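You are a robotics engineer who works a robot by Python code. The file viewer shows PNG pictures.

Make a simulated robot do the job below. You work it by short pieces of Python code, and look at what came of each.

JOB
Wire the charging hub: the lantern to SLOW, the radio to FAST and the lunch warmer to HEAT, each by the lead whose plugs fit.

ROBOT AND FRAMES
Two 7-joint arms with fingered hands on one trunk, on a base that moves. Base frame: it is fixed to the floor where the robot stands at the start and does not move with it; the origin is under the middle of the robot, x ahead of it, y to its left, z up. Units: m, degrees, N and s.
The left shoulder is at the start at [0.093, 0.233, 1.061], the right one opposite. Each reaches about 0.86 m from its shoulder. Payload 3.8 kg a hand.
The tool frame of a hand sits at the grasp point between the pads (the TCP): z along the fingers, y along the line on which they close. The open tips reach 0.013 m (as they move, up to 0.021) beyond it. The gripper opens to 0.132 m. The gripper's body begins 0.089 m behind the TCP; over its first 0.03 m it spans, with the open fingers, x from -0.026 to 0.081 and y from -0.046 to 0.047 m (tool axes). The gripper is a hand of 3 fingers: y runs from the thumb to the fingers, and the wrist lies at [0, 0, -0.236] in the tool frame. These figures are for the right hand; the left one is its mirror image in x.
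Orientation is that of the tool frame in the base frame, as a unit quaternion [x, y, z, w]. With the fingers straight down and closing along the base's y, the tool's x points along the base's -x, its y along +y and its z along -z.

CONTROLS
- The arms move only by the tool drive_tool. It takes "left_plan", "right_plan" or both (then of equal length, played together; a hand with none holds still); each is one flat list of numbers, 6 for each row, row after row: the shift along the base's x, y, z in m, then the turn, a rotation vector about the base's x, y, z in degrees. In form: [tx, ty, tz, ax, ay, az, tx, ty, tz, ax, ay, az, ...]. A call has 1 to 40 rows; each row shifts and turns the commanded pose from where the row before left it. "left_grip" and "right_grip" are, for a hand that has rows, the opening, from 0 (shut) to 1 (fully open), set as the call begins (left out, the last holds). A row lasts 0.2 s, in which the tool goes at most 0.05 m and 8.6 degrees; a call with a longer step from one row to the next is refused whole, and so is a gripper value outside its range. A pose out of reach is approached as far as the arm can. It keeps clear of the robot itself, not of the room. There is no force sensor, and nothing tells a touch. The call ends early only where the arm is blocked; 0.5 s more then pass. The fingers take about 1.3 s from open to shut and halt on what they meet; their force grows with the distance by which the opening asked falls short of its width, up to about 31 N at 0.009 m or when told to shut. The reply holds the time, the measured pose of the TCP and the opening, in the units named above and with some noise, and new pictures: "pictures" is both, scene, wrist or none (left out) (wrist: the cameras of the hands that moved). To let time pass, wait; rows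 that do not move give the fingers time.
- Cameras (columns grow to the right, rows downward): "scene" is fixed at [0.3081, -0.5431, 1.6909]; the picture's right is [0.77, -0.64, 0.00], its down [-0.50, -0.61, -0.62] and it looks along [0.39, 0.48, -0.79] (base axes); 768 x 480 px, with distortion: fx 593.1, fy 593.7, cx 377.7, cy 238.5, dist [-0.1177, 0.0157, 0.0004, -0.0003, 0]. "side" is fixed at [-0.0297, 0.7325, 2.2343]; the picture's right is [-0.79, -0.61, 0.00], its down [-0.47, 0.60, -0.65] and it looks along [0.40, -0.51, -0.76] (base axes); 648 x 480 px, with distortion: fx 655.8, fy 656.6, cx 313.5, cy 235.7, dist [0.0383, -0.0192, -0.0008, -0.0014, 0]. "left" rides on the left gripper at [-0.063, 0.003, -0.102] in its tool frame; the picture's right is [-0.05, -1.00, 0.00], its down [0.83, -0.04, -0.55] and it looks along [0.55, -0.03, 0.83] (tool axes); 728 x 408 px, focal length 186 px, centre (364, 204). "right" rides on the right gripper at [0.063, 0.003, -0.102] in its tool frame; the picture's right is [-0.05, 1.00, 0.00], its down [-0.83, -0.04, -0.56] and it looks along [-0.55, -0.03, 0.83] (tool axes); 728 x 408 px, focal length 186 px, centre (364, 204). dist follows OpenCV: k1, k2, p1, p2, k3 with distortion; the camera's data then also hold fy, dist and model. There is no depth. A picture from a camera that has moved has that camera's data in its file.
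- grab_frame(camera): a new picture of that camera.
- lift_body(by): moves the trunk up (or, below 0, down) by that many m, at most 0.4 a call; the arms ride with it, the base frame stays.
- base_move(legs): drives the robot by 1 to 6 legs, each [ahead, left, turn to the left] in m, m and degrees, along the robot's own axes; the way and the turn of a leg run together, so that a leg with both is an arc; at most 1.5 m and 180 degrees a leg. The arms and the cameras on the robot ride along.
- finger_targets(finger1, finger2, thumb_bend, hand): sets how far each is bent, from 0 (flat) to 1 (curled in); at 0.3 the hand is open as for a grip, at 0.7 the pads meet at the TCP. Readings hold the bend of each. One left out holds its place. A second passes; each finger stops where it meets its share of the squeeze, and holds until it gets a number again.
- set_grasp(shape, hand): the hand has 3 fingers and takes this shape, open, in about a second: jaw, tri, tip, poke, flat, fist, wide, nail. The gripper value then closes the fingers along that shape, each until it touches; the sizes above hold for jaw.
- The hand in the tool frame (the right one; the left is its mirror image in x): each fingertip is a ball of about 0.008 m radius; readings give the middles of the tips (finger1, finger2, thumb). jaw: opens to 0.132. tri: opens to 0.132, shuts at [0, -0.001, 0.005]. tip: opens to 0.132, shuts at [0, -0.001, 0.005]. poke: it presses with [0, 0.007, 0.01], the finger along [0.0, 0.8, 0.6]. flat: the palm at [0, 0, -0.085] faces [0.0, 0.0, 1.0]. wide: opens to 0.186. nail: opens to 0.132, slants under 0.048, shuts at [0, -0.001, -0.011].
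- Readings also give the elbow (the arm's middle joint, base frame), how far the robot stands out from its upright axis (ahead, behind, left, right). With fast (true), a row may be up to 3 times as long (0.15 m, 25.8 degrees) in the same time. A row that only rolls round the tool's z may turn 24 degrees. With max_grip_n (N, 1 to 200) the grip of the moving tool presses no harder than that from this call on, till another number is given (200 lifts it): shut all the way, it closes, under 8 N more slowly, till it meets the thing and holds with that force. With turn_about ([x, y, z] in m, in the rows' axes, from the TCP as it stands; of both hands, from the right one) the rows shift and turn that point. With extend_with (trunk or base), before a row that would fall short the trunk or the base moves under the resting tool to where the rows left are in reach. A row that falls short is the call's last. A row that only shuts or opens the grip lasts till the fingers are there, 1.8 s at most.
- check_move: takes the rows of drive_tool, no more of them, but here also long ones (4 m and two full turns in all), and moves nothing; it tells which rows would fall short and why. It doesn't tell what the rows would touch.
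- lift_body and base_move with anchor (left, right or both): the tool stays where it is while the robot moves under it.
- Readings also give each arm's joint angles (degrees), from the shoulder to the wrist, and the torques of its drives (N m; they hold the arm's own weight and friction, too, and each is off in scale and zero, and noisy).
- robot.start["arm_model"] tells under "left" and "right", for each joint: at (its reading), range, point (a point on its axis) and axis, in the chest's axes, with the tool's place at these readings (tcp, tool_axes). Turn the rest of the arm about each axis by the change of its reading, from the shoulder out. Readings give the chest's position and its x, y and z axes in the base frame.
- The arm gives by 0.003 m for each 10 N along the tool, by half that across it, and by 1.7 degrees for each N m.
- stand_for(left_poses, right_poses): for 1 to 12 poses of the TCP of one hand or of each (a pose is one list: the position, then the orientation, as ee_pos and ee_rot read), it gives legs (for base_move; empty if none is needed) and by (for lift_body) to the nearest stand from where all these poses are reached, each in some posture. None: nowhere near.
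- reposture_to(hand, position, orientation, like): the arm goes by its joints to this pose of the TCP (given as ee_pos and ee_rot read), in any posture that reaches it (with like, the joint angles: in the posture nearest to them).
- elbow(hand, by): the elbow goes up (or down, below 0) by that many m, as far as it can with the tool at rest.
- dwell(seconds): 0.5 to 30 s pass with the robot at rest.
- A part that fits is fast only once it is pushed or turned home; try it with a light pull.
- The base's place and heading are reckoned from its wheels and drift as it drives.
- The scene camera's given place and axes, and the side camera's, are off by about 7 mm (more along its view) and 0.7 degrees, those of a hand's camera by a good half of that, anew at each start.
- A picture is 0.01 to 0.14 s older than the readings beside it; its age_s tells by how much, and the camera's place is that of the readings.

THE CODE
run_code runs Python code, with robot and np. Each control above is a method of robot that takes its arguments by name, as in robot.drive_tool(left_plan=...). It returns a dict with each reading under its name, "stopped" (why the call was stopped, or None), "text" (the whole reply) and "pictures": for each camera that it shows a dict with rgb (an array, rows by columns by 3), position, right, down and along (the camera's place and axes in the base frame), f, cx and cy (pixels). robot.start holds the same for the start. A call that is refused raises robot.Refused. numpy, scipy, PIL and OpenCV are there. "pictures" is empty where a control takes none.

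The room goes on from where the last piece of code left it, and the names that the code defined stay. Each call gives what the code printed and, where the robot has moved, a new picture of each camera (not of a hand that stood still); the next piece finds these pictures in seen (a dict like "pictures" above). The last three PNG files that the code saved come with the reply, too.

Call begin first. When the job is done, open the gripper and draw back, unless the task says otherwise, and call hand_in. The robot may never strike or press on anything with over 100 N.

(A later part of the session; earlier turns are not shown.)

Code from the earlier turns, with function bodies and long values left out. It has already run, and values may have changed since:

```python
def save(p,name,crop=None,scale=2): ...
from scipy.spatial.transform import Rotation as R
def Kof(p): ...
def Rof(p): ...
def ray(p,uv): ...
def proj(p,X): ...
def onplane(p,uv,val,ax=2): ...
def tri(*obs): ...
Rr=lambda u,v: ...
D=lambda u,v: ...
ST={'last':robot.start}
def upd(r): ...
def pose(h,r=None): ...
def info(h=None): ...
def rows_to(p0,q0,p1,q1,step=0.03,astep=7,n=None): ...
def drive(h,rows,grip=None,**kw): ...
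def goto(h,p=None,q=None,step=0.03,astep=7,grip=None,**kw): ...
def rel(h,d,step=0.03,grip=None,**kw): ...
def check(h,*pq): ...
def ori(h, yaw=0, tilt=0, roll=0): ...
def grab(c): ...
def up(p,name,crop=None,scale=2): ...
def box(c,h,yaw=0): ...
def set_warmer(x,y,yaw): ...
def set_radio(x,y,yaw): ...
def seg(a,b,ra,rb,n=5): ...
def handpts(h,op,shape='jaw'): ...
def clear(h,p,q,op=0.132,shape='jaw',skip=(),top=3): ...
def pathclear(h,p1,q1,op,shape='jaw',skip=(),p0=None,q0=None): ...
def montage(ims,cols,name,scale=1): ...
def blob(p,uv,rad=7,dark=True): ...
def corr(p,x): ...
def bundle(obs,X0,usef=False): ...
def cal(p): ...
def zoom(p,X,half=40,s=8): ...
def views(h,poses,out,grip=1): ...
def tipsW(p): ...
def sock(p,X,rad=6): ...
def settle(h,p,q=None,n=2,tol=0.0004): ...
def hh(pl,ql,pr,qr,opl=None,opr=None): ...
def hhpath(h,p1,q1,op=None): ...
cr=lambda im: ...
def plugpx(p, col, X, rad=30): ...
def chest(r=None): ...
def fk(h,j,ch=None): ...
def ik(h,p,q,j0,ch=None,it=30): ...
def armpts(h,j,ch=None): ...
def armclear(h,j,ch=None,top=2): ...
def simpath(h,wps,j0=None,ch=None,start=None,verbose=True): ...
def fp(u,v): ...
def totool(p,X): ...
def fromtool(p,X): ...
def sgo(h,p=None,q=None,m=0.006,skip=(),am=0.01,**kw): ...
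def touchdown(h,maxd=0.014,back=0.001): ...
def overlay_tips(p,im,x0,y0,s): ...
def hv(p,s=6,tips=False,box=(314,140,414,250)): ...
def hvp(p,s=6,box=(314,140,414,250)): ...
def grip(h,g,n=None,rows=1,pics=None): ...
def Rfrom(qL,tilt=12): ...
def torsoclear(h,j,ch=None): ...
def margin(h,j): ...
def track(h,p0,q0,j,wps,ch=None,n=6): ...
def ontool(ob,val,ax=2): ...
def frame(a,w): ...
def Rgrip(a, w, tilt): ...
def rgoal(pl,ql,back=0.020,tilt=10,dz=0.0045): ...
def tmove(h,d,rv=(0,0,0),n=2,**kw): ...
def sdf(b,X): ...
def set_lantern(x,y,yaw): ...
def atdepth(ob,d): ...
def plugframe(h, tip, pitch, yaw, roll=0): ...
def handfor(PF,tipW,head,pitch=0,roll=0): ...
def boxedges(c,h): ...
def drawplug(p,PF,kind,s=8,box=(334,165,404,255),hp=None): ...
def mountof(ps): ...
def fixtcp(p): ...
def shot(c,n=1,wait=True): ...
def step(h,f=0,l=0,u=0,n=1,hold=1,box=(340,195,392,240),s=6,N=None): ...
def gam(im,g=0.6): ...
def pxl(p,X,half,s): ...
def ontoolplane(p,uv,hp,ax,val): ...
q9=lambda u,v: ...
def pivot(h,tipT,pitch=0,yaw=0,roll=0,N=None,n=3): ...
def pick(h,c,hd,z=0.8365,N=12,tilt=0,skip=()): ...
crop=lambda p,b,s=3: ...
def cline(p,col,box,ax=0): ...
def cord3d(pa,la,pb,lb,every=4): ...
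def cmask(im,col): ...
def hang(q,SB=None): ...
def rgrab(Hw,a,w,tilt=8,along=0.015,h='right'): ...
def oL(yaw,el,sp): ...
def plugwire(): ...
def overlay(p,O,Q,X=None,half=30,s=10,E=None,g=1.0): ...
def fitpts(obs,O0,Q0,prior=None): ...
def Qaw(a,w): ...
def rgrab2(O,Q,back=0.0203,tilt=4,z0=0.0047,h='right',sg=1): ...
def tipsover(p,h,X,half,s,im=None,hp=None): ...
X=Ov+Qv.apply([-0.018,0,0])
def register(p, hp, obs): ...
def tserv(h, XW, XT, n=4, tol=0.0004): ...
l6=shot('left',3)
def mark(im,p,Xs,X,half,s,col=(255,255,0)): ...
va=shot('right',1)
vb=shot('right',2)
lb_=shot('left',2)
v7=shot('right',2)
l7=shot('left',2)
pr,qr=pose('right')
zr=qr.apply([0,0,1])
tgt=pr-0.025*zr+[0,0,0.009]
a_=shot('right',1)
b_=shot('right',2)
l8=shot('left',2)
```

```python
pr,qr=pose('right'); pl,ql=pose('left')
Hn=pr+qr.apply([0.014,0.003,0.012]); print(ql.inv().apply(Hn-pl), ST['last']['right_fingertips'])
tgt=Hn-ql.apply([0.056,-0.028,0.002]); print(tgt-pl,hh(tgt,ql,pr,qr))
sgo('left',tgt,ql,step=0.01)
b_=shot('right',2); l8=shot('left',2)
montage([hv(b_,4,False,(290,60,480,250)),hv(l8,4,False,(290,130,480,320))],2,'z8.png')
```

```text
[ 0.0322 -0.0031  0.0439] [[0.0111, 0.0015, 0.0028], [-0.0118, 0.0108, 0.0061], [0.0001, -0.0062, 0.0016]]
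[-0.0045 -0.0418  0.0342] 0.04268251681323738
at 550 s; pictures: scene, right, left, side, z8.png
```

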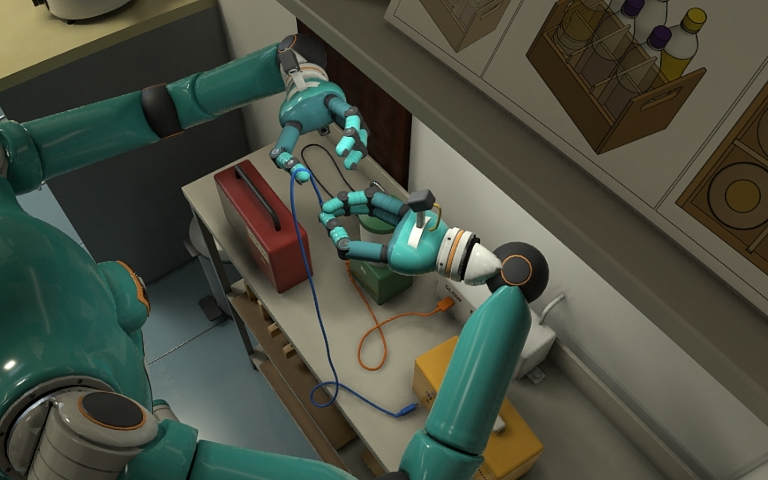

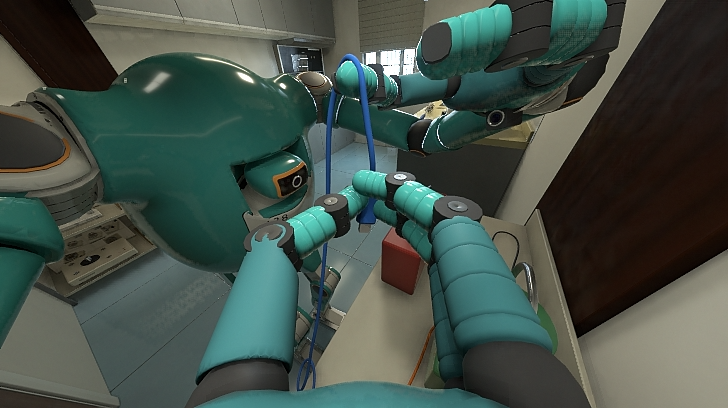

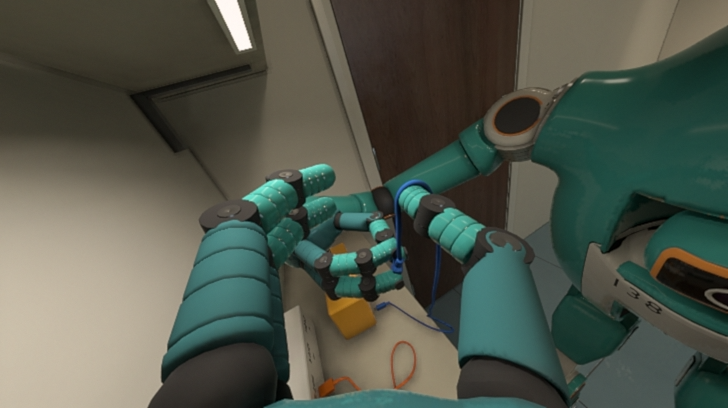

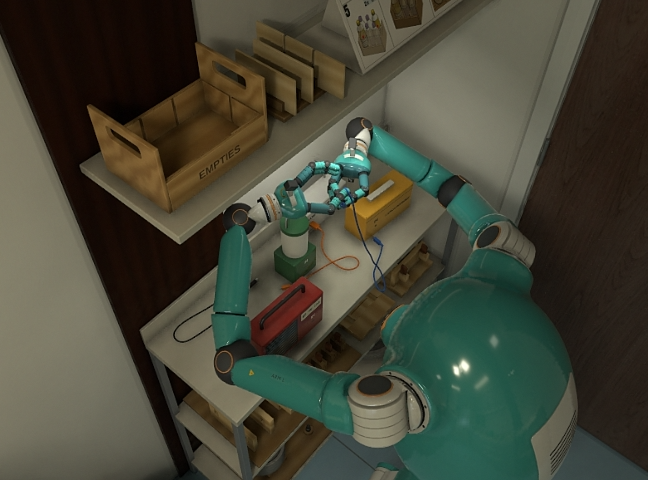

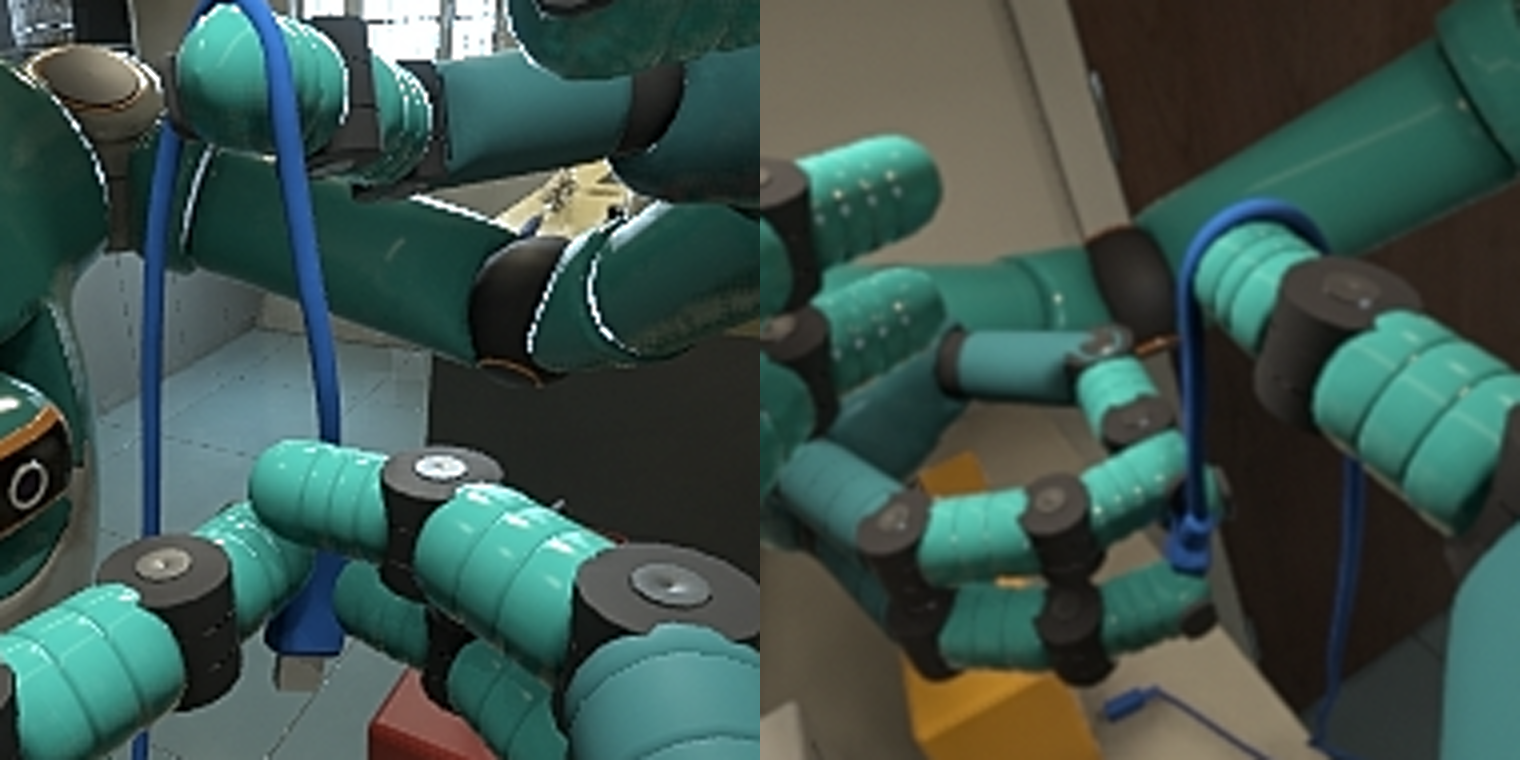

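```python
yl=pose('left')[1].apply([0,1,0])
for g in (0.2,0.1):
    drive('left',[list(-0.0033*yl)+[0,0,0]]*2+[[0]*6],g)
drive('left',[list(-0.004*yl)+[0,0,0]]*3+[[0]*6],0.0)
grip('left',0,22)
b_=shot('right',2); l8=shot('left',2)
montage([hv(b_,4,False,(290,30,480,220)),hv(l8,4,False,(290,130,480,320))],2,'z8.png')
```

```text
grip 0.0 [[-0.012, 0.0007, 0.0043], [0.0128, 0.0036, 0.0045], [-0.0004, -0.005, 0.004]] [0.73, 0.72, 0.7]
at 555 s; pictures: scene, left, side, z8.png
```

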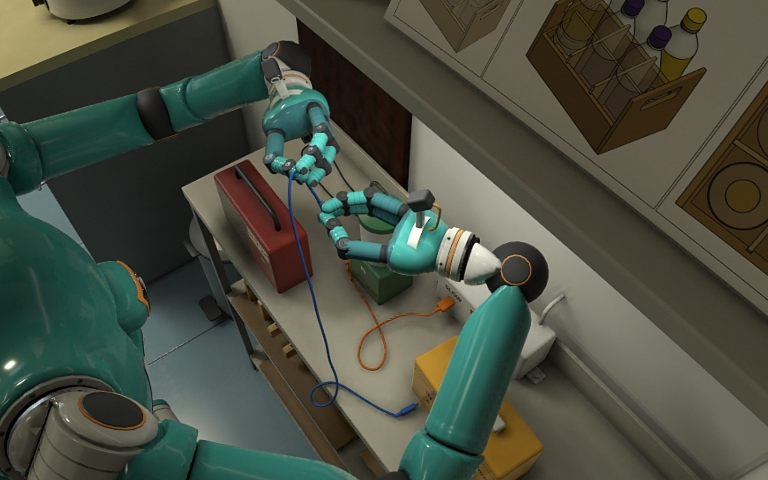

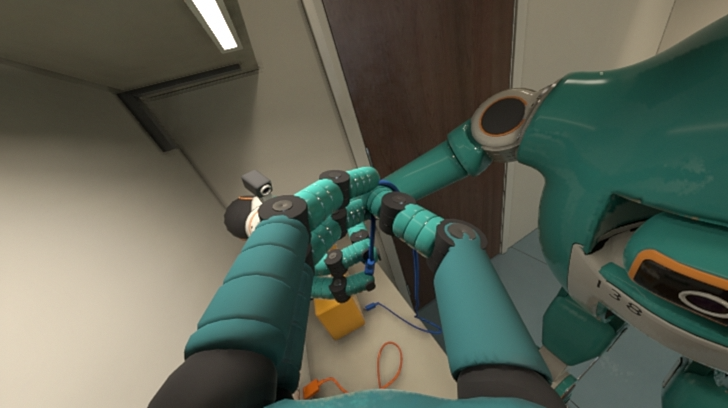

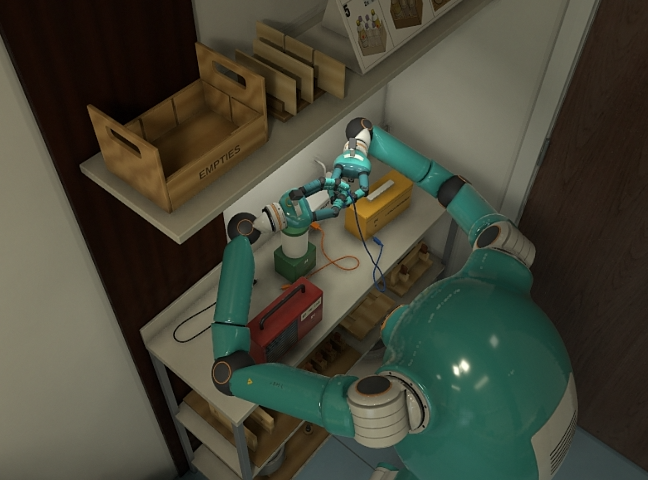

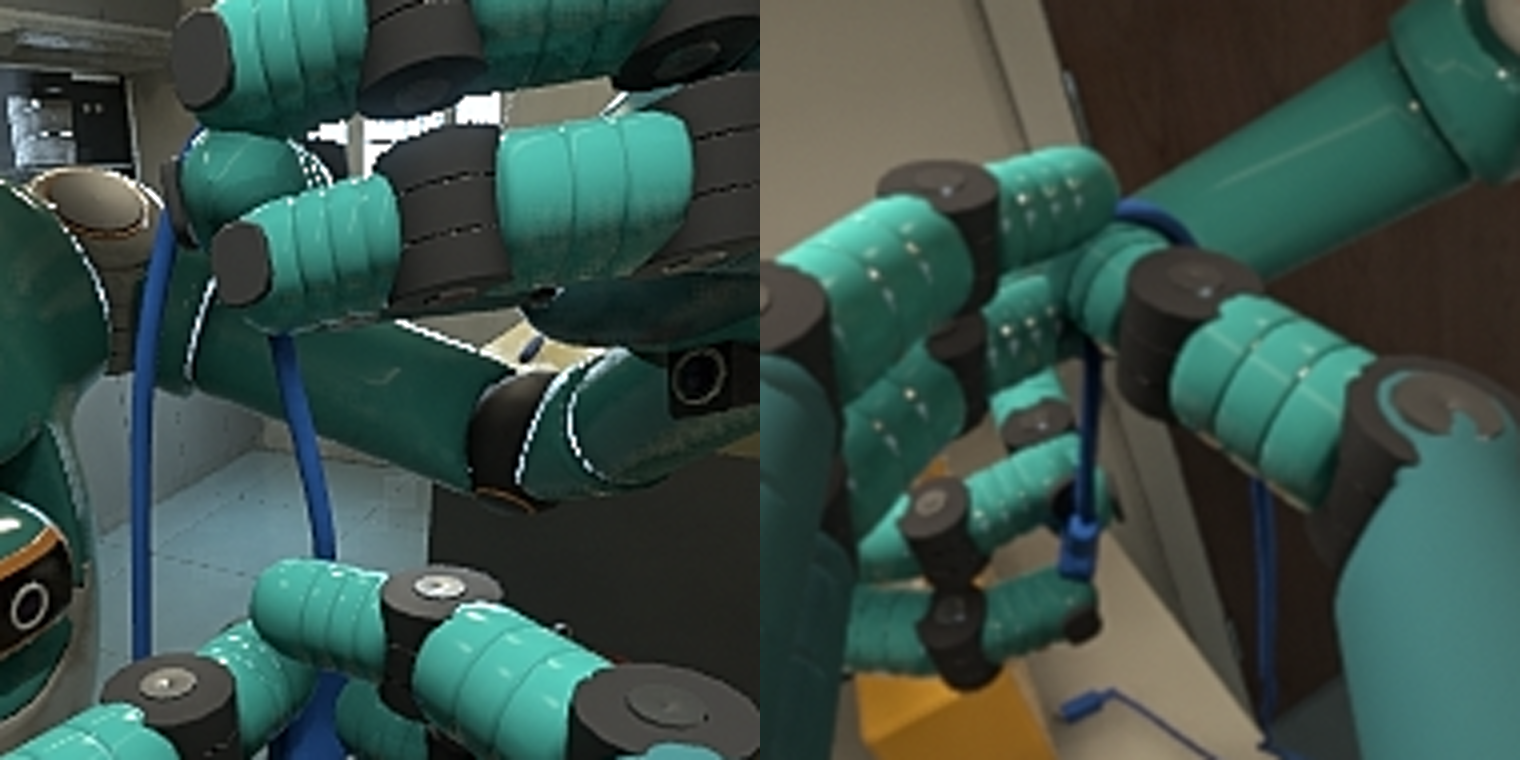

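```python
grip('right',0.2); upd(robot.dwell(seconds=1.5))
v5=shot('right',3); l5=shot('left',2)
tmove('right',(-0.03,0,0),n=4); v4=shot('right',3)
tmove('right',(0.03,0,0),n=4); v6=shot('right',3)
X=fromtool(v6,[-0.005,-0.005,0.012])
montage([zoom(p,X,32,12)[0] for p in (v5,v4,v6,l5)],2,'z9.png')
```

```text
grip 0.0274 [[0.0123, 0.0205, 0.0055], [-0.0125, 0.0221, 0.0051], [0.0003, -0.0217, 0.0043]] [0.62, 0.62, 0.62]
at 564 s; pictures: scene, right, side, z9.png
```

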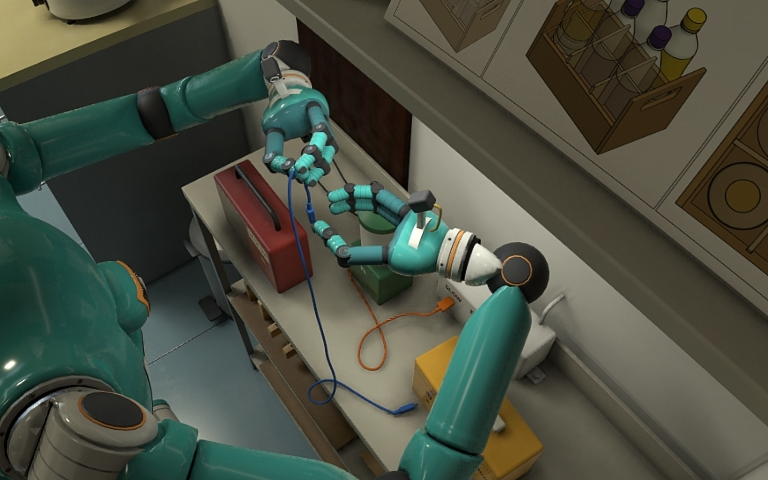

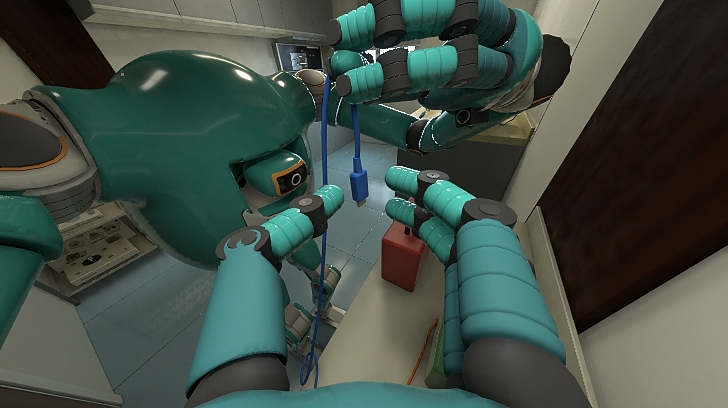

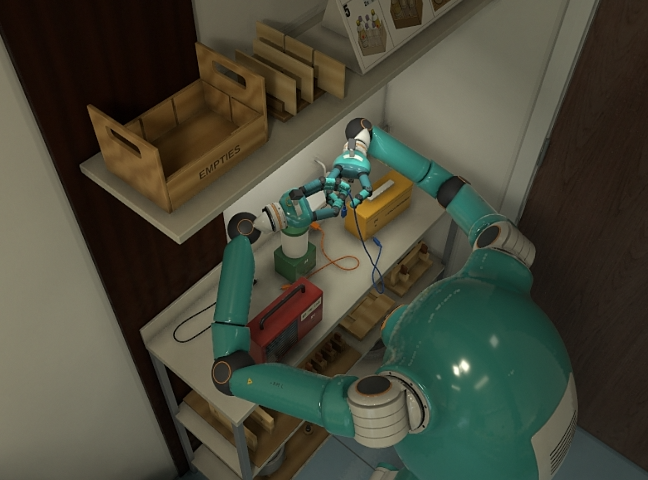

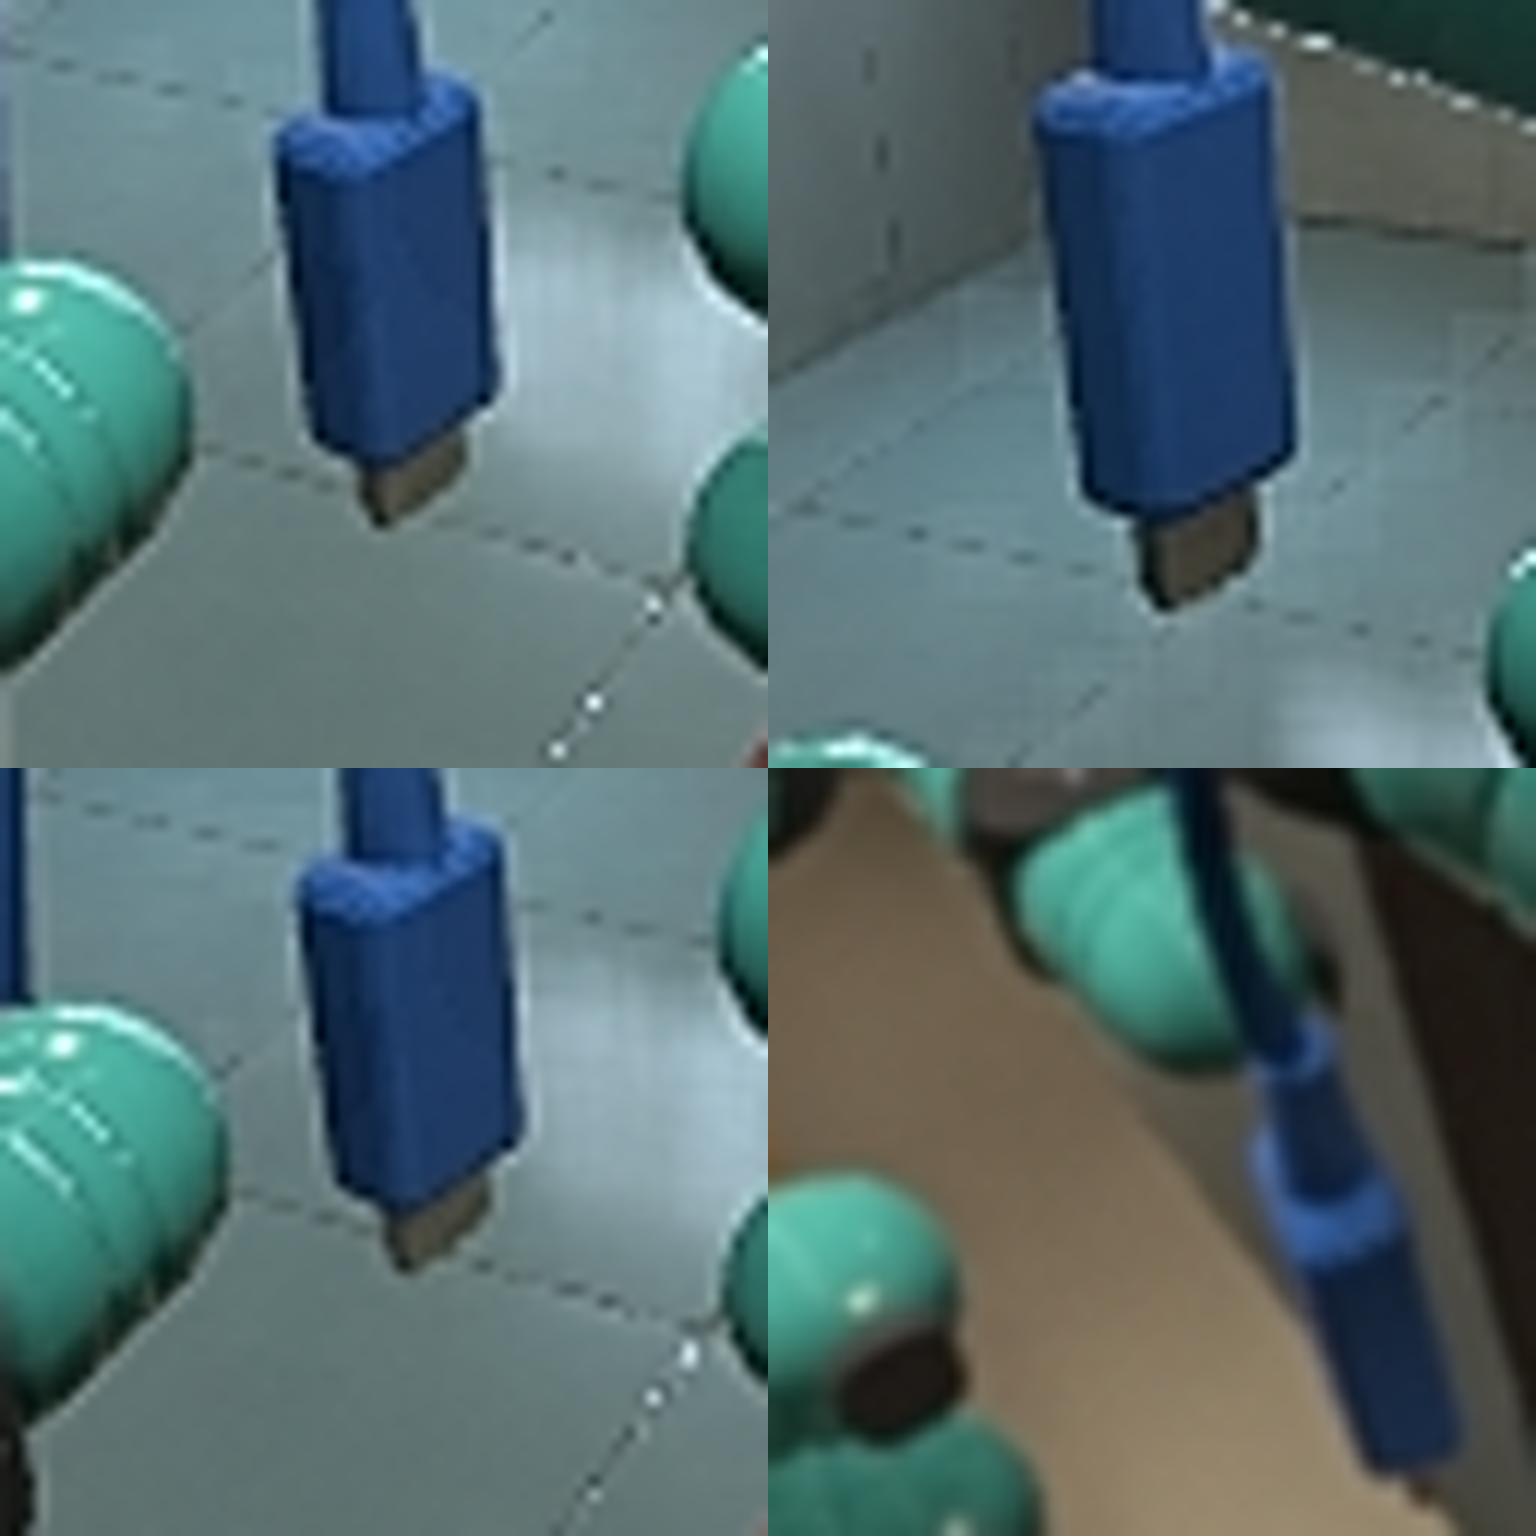

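```python
tmove('right',(0,0,-0.03),n=3)
pl,ql=pose('left'); ims=[]; SH=[]
Hc=pl+ql.apply([0.05,-0.01,0.0]); Hc[2]=pl[2]
Xp=fromtool(v6,[-0.005,-0.004,0.022])
def lturn(a):
    Rz=R.from_euler('z',a,degrees=True); sgo('left',Hc+Rz.apply(pl-Hc),Rz*ql,astep=4); upd(robot.dwell(seconds=1.5))
for a in (0,20,45,20,0):
    if SH: lturn(a)
    p=shot('right',2); SH.append(p); ims.append(zoom(p,Xp,25,10)[0])
montage(ims,3,'z9.png')
```

```text
at 582 s; pictures: scene, right, side, z9.png
```

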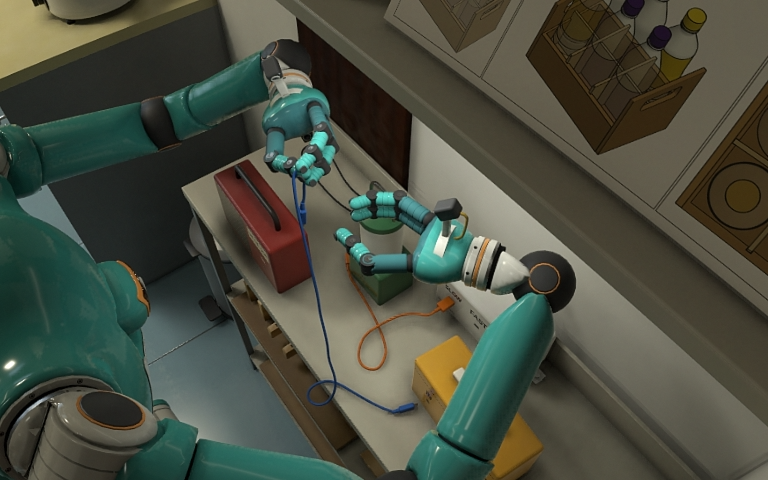

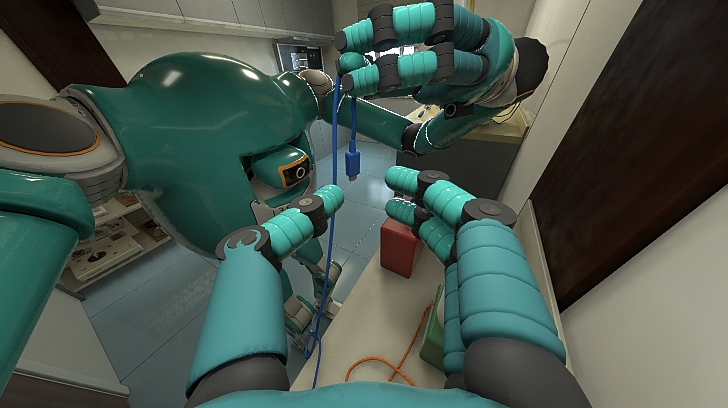

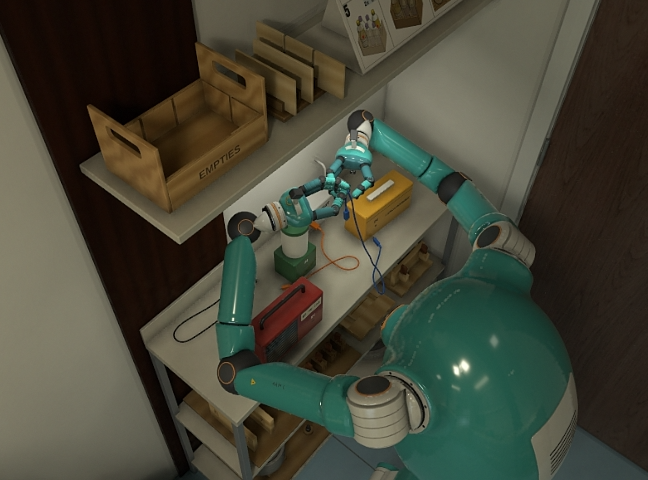

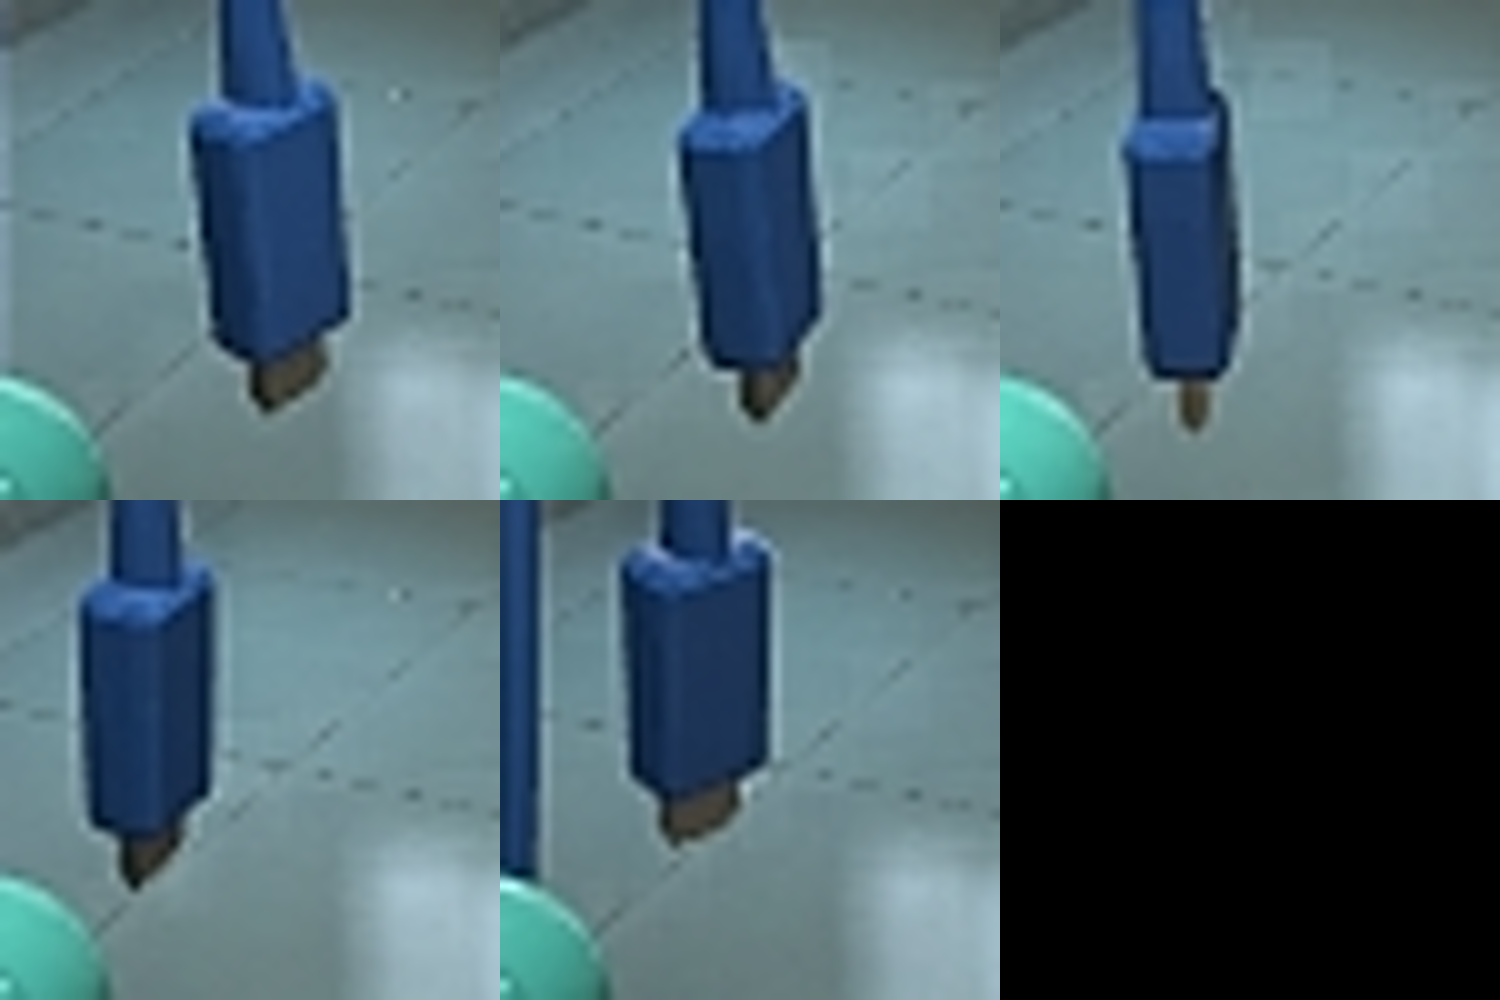

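```python
l5=shot('left',2); p=SH[-1]
montage([hv(SH[0],5,False,(300,10,440,190)),hv(p,5,False,(300,10,440,190)),hv(l5,5,False,(320,150,460,330))],3,'z9.png')
print(ST['last']['left_fingertips'])
for P5,dy in [((0.53,-0.12,1.2),-30),((0.51,-0.10,1.2),-30),((0.51,-0.10,1.2),-40)]:
    Rz=R.from_euler('z',dy,degrees=True); print(P5,dy)
    simpath('left',[(P5,Rz*pl_q)] if False else [(P5,Rz*ql)])
    qr=ori('right',-180+122,-86); simpath('right',[(np.array(P5)+[0,0,-0.075],qr)])
```

```text
[[-0.0127, -0.0004, 0.0044], [0.0115, 0.0009, 0.0046], [-0.0001, -0.0021, 0.0033]]
(0.53, -0.12, 1.2) -30
left [ 0.53 -0.12  1.2 ] j [ 96.  14. -29.  58. 148. -98.   8.] err 0.000 arm (0.033, 'rhandle') hand [(0.0395, 'wall')] elb [0.52 0.19 1.07]
right [ 0.53  -0.12   1.125] j [ 62.  52. -12.  96. 149. -91.  32.] err 0.000 arm (0.081, 'warmer') hand [(0.0785, 'lhandle')] elb [ 0.42 -0.44  1.  ]
(0.51, -0.1, 1.2) -30
left [ 0.51 -0.1   1.2 ] j [ 91.  17. -28.  69. 149. -94.  11.] err 0.000 arm (0.031, 'rhandle') hand [(0.0599, 'wall')] elb [0.52 0.22 1.05]
right [ 0.51  -0.1    1.125] j [ 60.  51. -12. 102. 148. -86.  34.] err 0.000 arm (0.082, 'warmer') hand [(0.0875, 'lhandle')] elb [ 0.42 -0.44  0.99]
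(0.51, -0.1, 1.2) -40
left [ 0.51 -0.1   1.2 ] j [  97.   12.  -29.   55.  152. -107.    8.] err 0.000 arm (0.032, 'rhandle') hand [(0.0403, 'wall')] elb [0.52 0.18 1.07]
right [ 0.51  -0.1    1.125] j [ 60.  51. -12. 102. 148. -86.  34.] err 0.000 arm (0.082, 'warmer') hand [(0.0875, 'lhandle')] elb [ 0.42 -0.44  0.99]
at 582 s; pictures: scene, side
```

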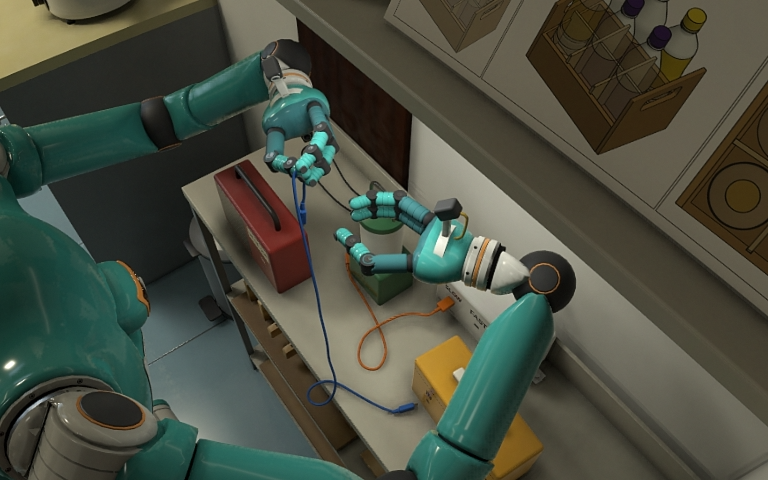

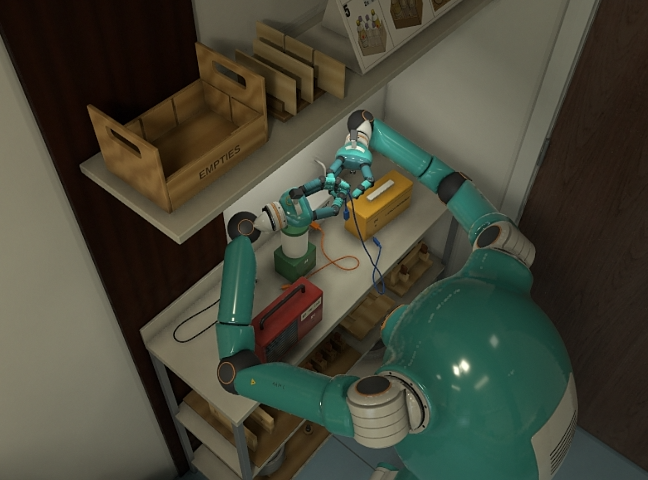

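```python
CNT=[0]
def show(ims,cols=None,scale=1):
    CNT[0]+=1; ims=ims if isinstance(ims,list) else [ims]
    montage(ims,cols or len(ims),'v%03d.png'%CNT[0],scale)
show([hv(SH[0],4,False,(300,10,440,190)),hv(p,4,False,(300,10,440,190)),hv(l5,4,False,(320,150,460,330))])
```

```text
at 582 s; pictures: v001.png
```

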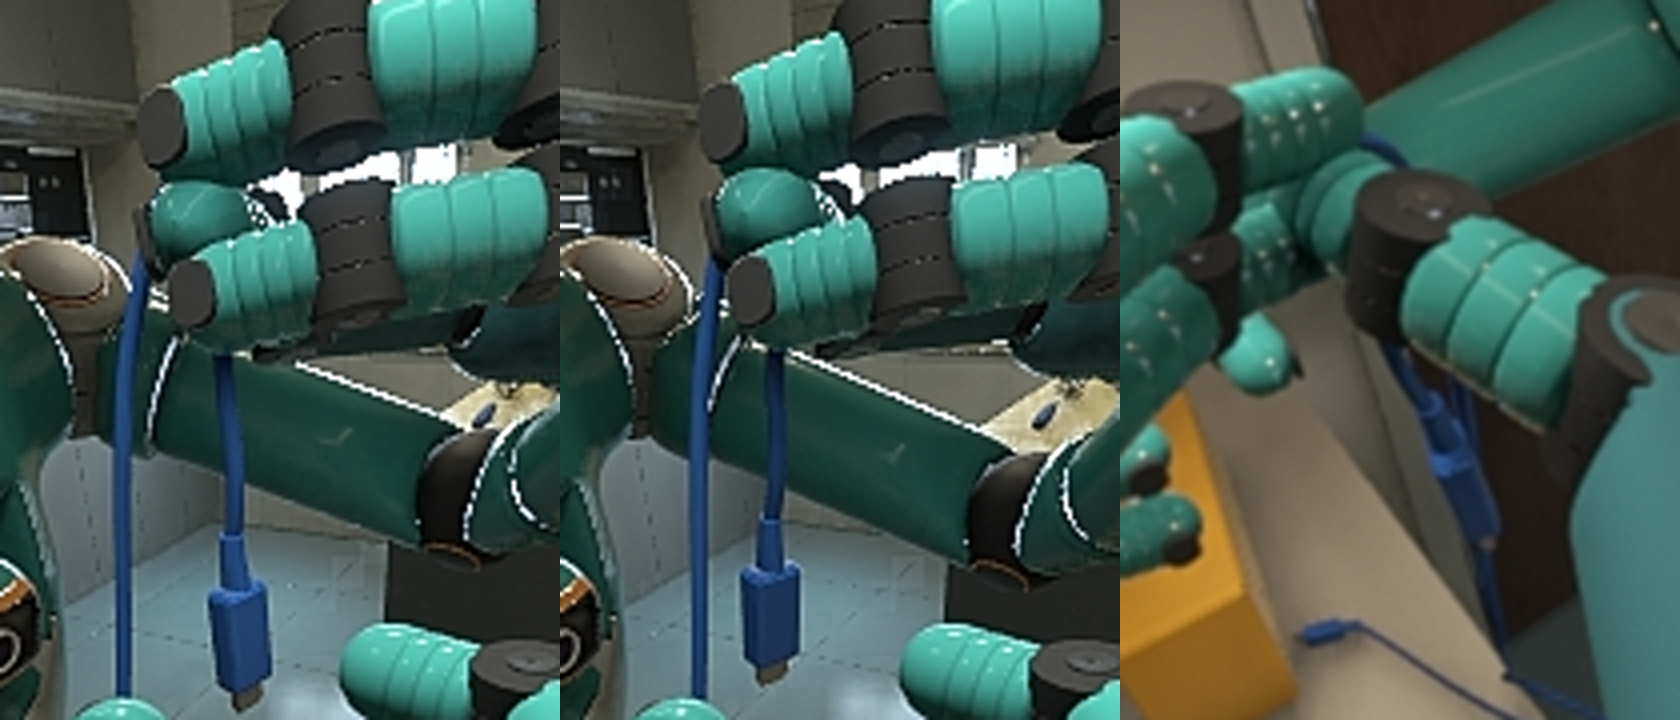

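```python
pl,ql=pose('left')
P5=np.array([0.525,-0.10,1.205]); q5=R.from_euler('z',-32,degrees=True)*ql
sgo('left',P5,q5,step=0.01,astep=4); upd(robot.dwell(seconds=1.0))
qr=ori('right',-180+120,-86); zr=qr.apply([0,0,1])
Xp=P5+q5.apply([0.07,-0.018,-0.005]); print(Xp)
sgo('right',Xp-0.04*zr,qr); info()
v5=shot('right',3); l5=shot('left',2)
tmove('right',(-0.03,0,0),n=4); v4=shot('right',3)
show([zoom(p,Xp,40,9)[0] for p in (v5,v4,l5)],3)
```

```text
[ 0.5275 -0.106   1.1328]
left pos [ 0.5242 -0.1     1.2048] z [-0.8577 -0.507   0.0851] y [ 0.504  -0.7967  0.3334] open 0.0 bend [0.73, 0.73, 0.7] 
   j [94.2, 14.3, -25.0, 60.7, 147.2, -100.2, 11.2] elb [0.5204, 0.1965, 1.0606] t 586.3
right pos [ 0.5472 -0.1412  1.1368] z [-0.5003  0.8635 -0.0633] y [0.8652 0.5013 0.0006] open 0.0274 bend [0.62, 0.62, 0.62] 
   j [62.8, 53.4, -9.8, 91.9, 149.8, -93.5, 32.0] elb [0.422, -0.4459, 1.0019] t 586.3
at 589 s; pictures: scene, right, left, side
```

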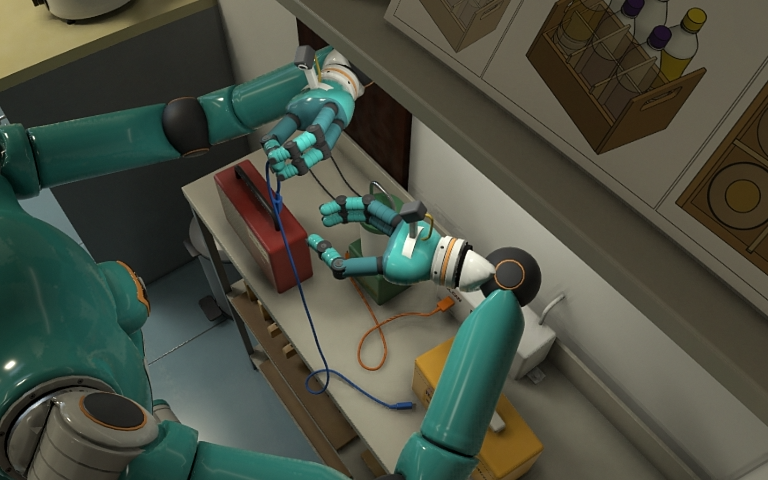

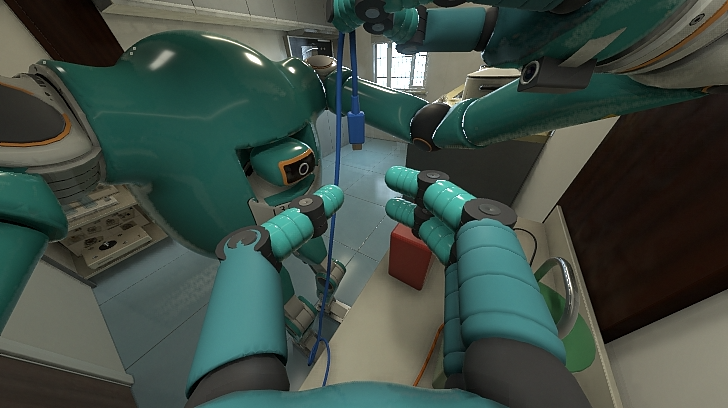

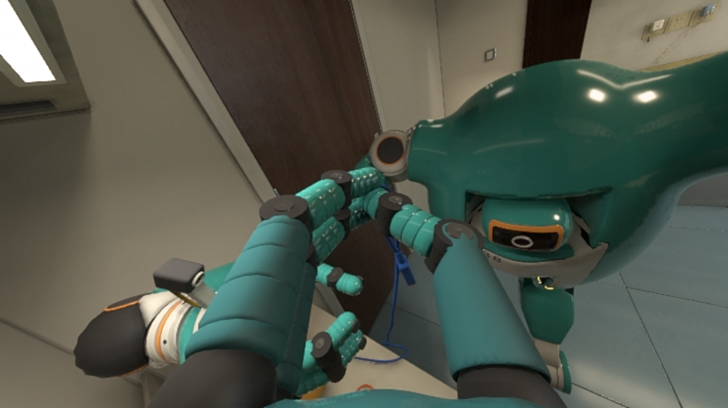

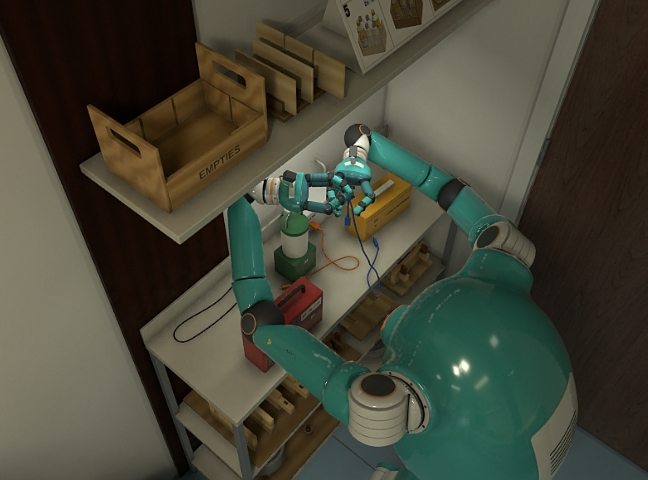

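```python
show([zoom(p,Xp,40,9)[0] for p in (v5,v4,l5)],2)
```

```text
at 589 s; pictures: v003.png
```

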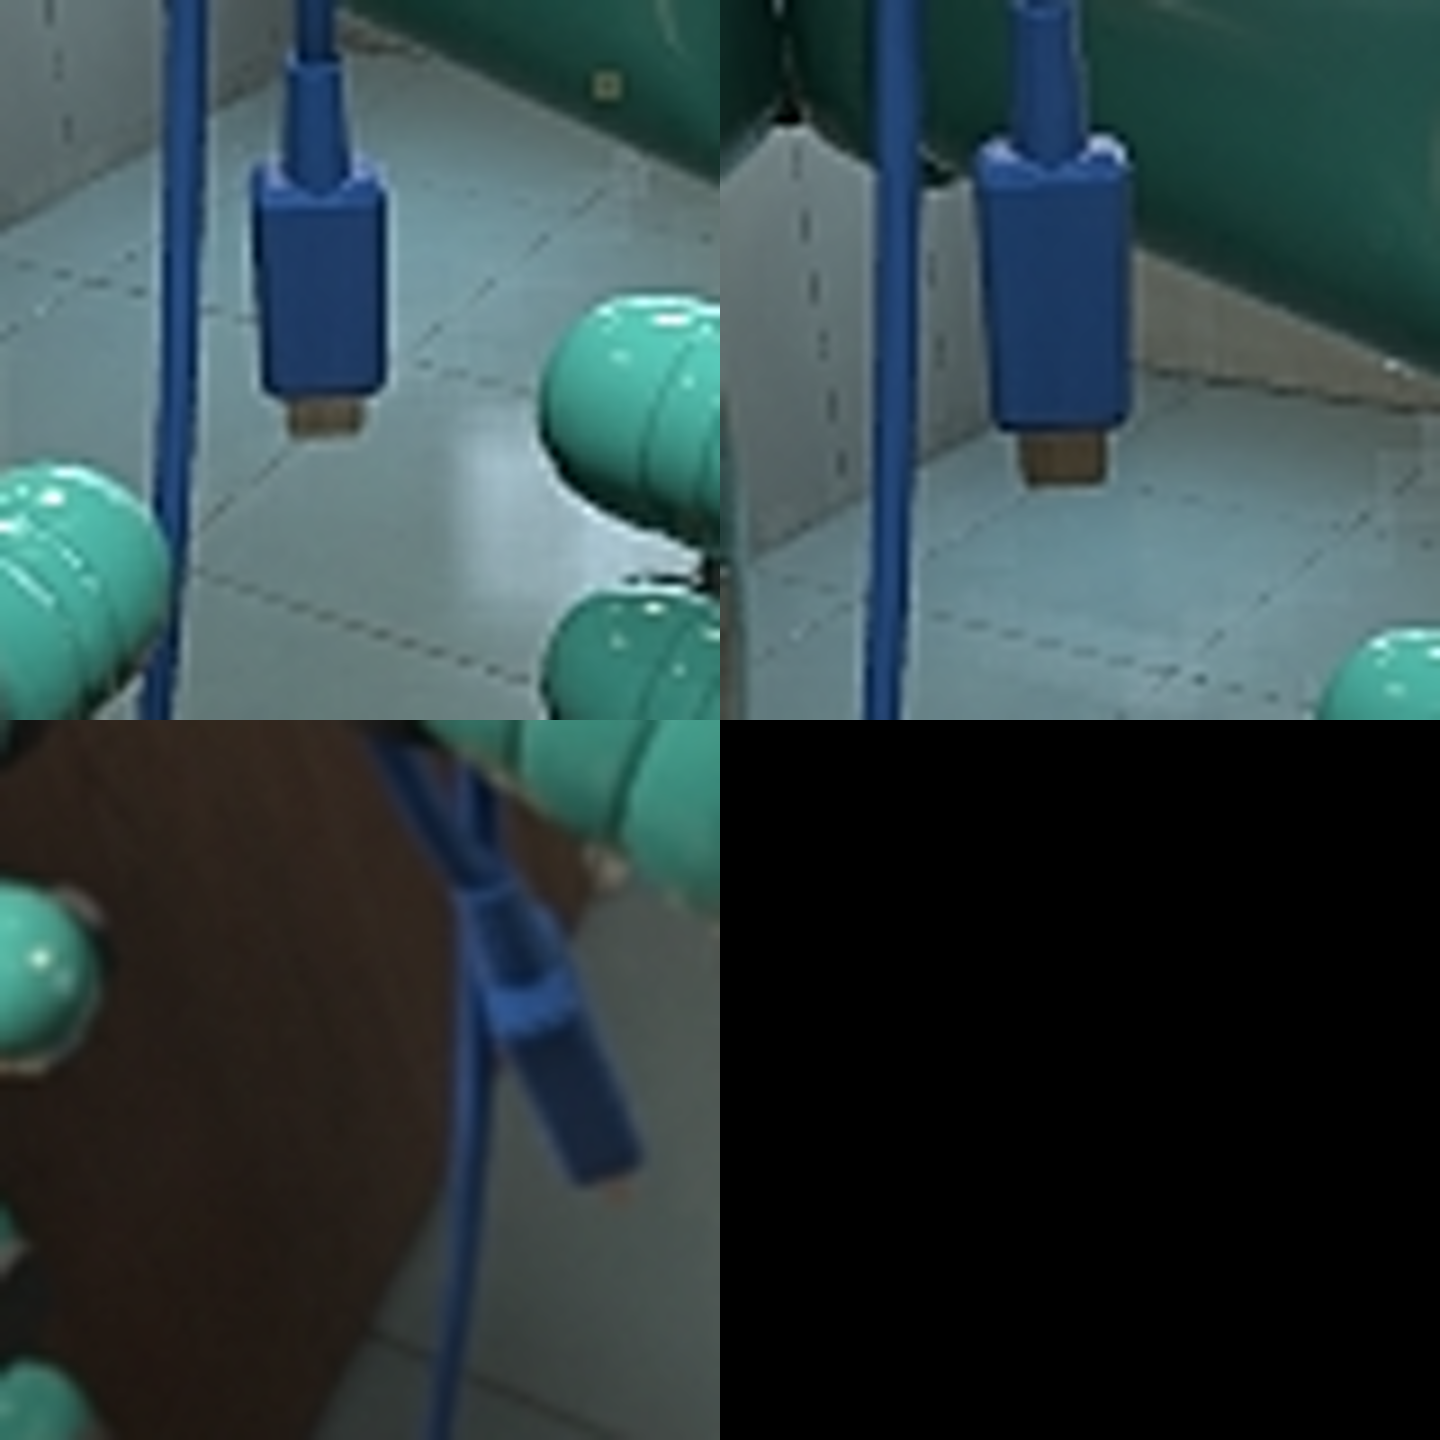

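```python
m5=zoom(v5,Xp,40,9)[1]; m4=zoom(v4,Xp,40,9)[1]; ml=zoom(l5,Xp,40,9)[1]
PT=[]
for a,b in [((315,62),(1047,10)),((320,208),(1055,190)),((326,397),(1063,430)),((326,437),(1066,487))]:
    P,e=tri(m5(*a),m4(*b)); PT.append(P); print(P,totool(v5,P),e)
P,e=tri(m5(319,183),ml(535,995)); print('L back',totool(v5,P),e)
P,e=tri(m5(315,58),ml(483,893)); print('L hinge',totool(v5,P),e)
P,e=tri(m5(326,425),ml(620,1195)); print('L tip',totool(v5,P),e)
la=cline(v5,'blue',(328,130,346,200)); lb=cline(l5,'blue',(380,282,402,325))
uv0=proj(cal(l5),Xp)[0]; print(uv0)
for a,b in [((185,100),(478,830)),((180,400),(470,1150)),((160,700),(440,1420))]:
    o,v=ray(*m5(*a)); 
    S_=[ml(*bb) for bb in [(480,780),(476,900),(474,1000),(472,1100),(465,1200),(455,1300),(440,1420)]]
    lbb=np.array([s_[1] for s_ in S_]); lbb=np.c_[np.interp(np.linspace(0,6,60),range(7),lbb[:,0]),np.interp(np.linspace(0,6,60),range(7),lbb[:,1])]
    C=cord3d(v5,np.array([m5(*a)[1]]),l5,lbb,1); print(totool(v5,C[0,:3]),C[0,3])
```

```text
[ 0.5166 -0.0935  1.1557] [ 0.0234 -0.0019  0.0566] [[0.9, -0.1], [-1.1, 0.1]]
[ 0.5179 -0.0962  1.143 ] [ 0.0105 -0.0021  0.0545] [[1.0, -0.1], [-1.1, 0.1]]
[ 0.5174 -0.0965  1.1229] [-0.0096 -0.0027  0.0557] [[0.8, -0.1], [-0.9, 0.1]]
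[ 0.5155 -0.0938  1.1163] [-0.0159 -0.0031  0.0594] [[0.9, -0.1], [-0.9, 0.1]]
L back [ 0.0096 -0.0009  0.0579] [[2.5, 2.3], [-0.0, -4.0]]
L hinge [ 0.022  -0.0007  0.0552] [[2.5, 2.5], [-0.1, -3.8]]
L tip [-0.0183 -0.0016  0.0625] [[2.5, 1.9], [0.2, -3.9]]
[384.9125 274.2051]
[ 0.0198 -0.0142  0.0564] 0.0017673999575186792
[-0.0076 -0.0179  0.0524] 0.00014520957052259516
[-0.0406 -0.023   0.0475] 2.1263116975630438e-05
at 589 s; pictures: none, as the robot has not moved
```

```python
BKW=fromtool(v5,[0.0115,-0.002,0.0573])
def tgo(h,XW,XT,step=0.008):
    p=shot(h,1,wait=False); d=np.array(XW)-fromtool(p,XT); k=max(1,int(np.ceil(np.linalg.norm(d)/step))); drive(h,[list(d/k)+[0,0,0]]*k+[[0]*6])
ims=[]
tgo('right',BKW,[0.052,-0.013,0.035])
tgo('right',BKW,[0.052,-0.013,-0.002]); ims.append(hv(shot('right',1),3,False,(280,70,450,250)))
tgo('right',BKW,[0.052,0.003,-0.002],0.004); ims.append(hv(shot('right',1),3,False,(280,70,450,250)))
tgo('right',BKW,[0.03,0.002,0.002],0.004); ims.append(hv(shot('right',1),3,False,(280,70,450,250)))
show(ims,3)
```

```text
at 596 s; pictures: scene, right, side, v004.png
```

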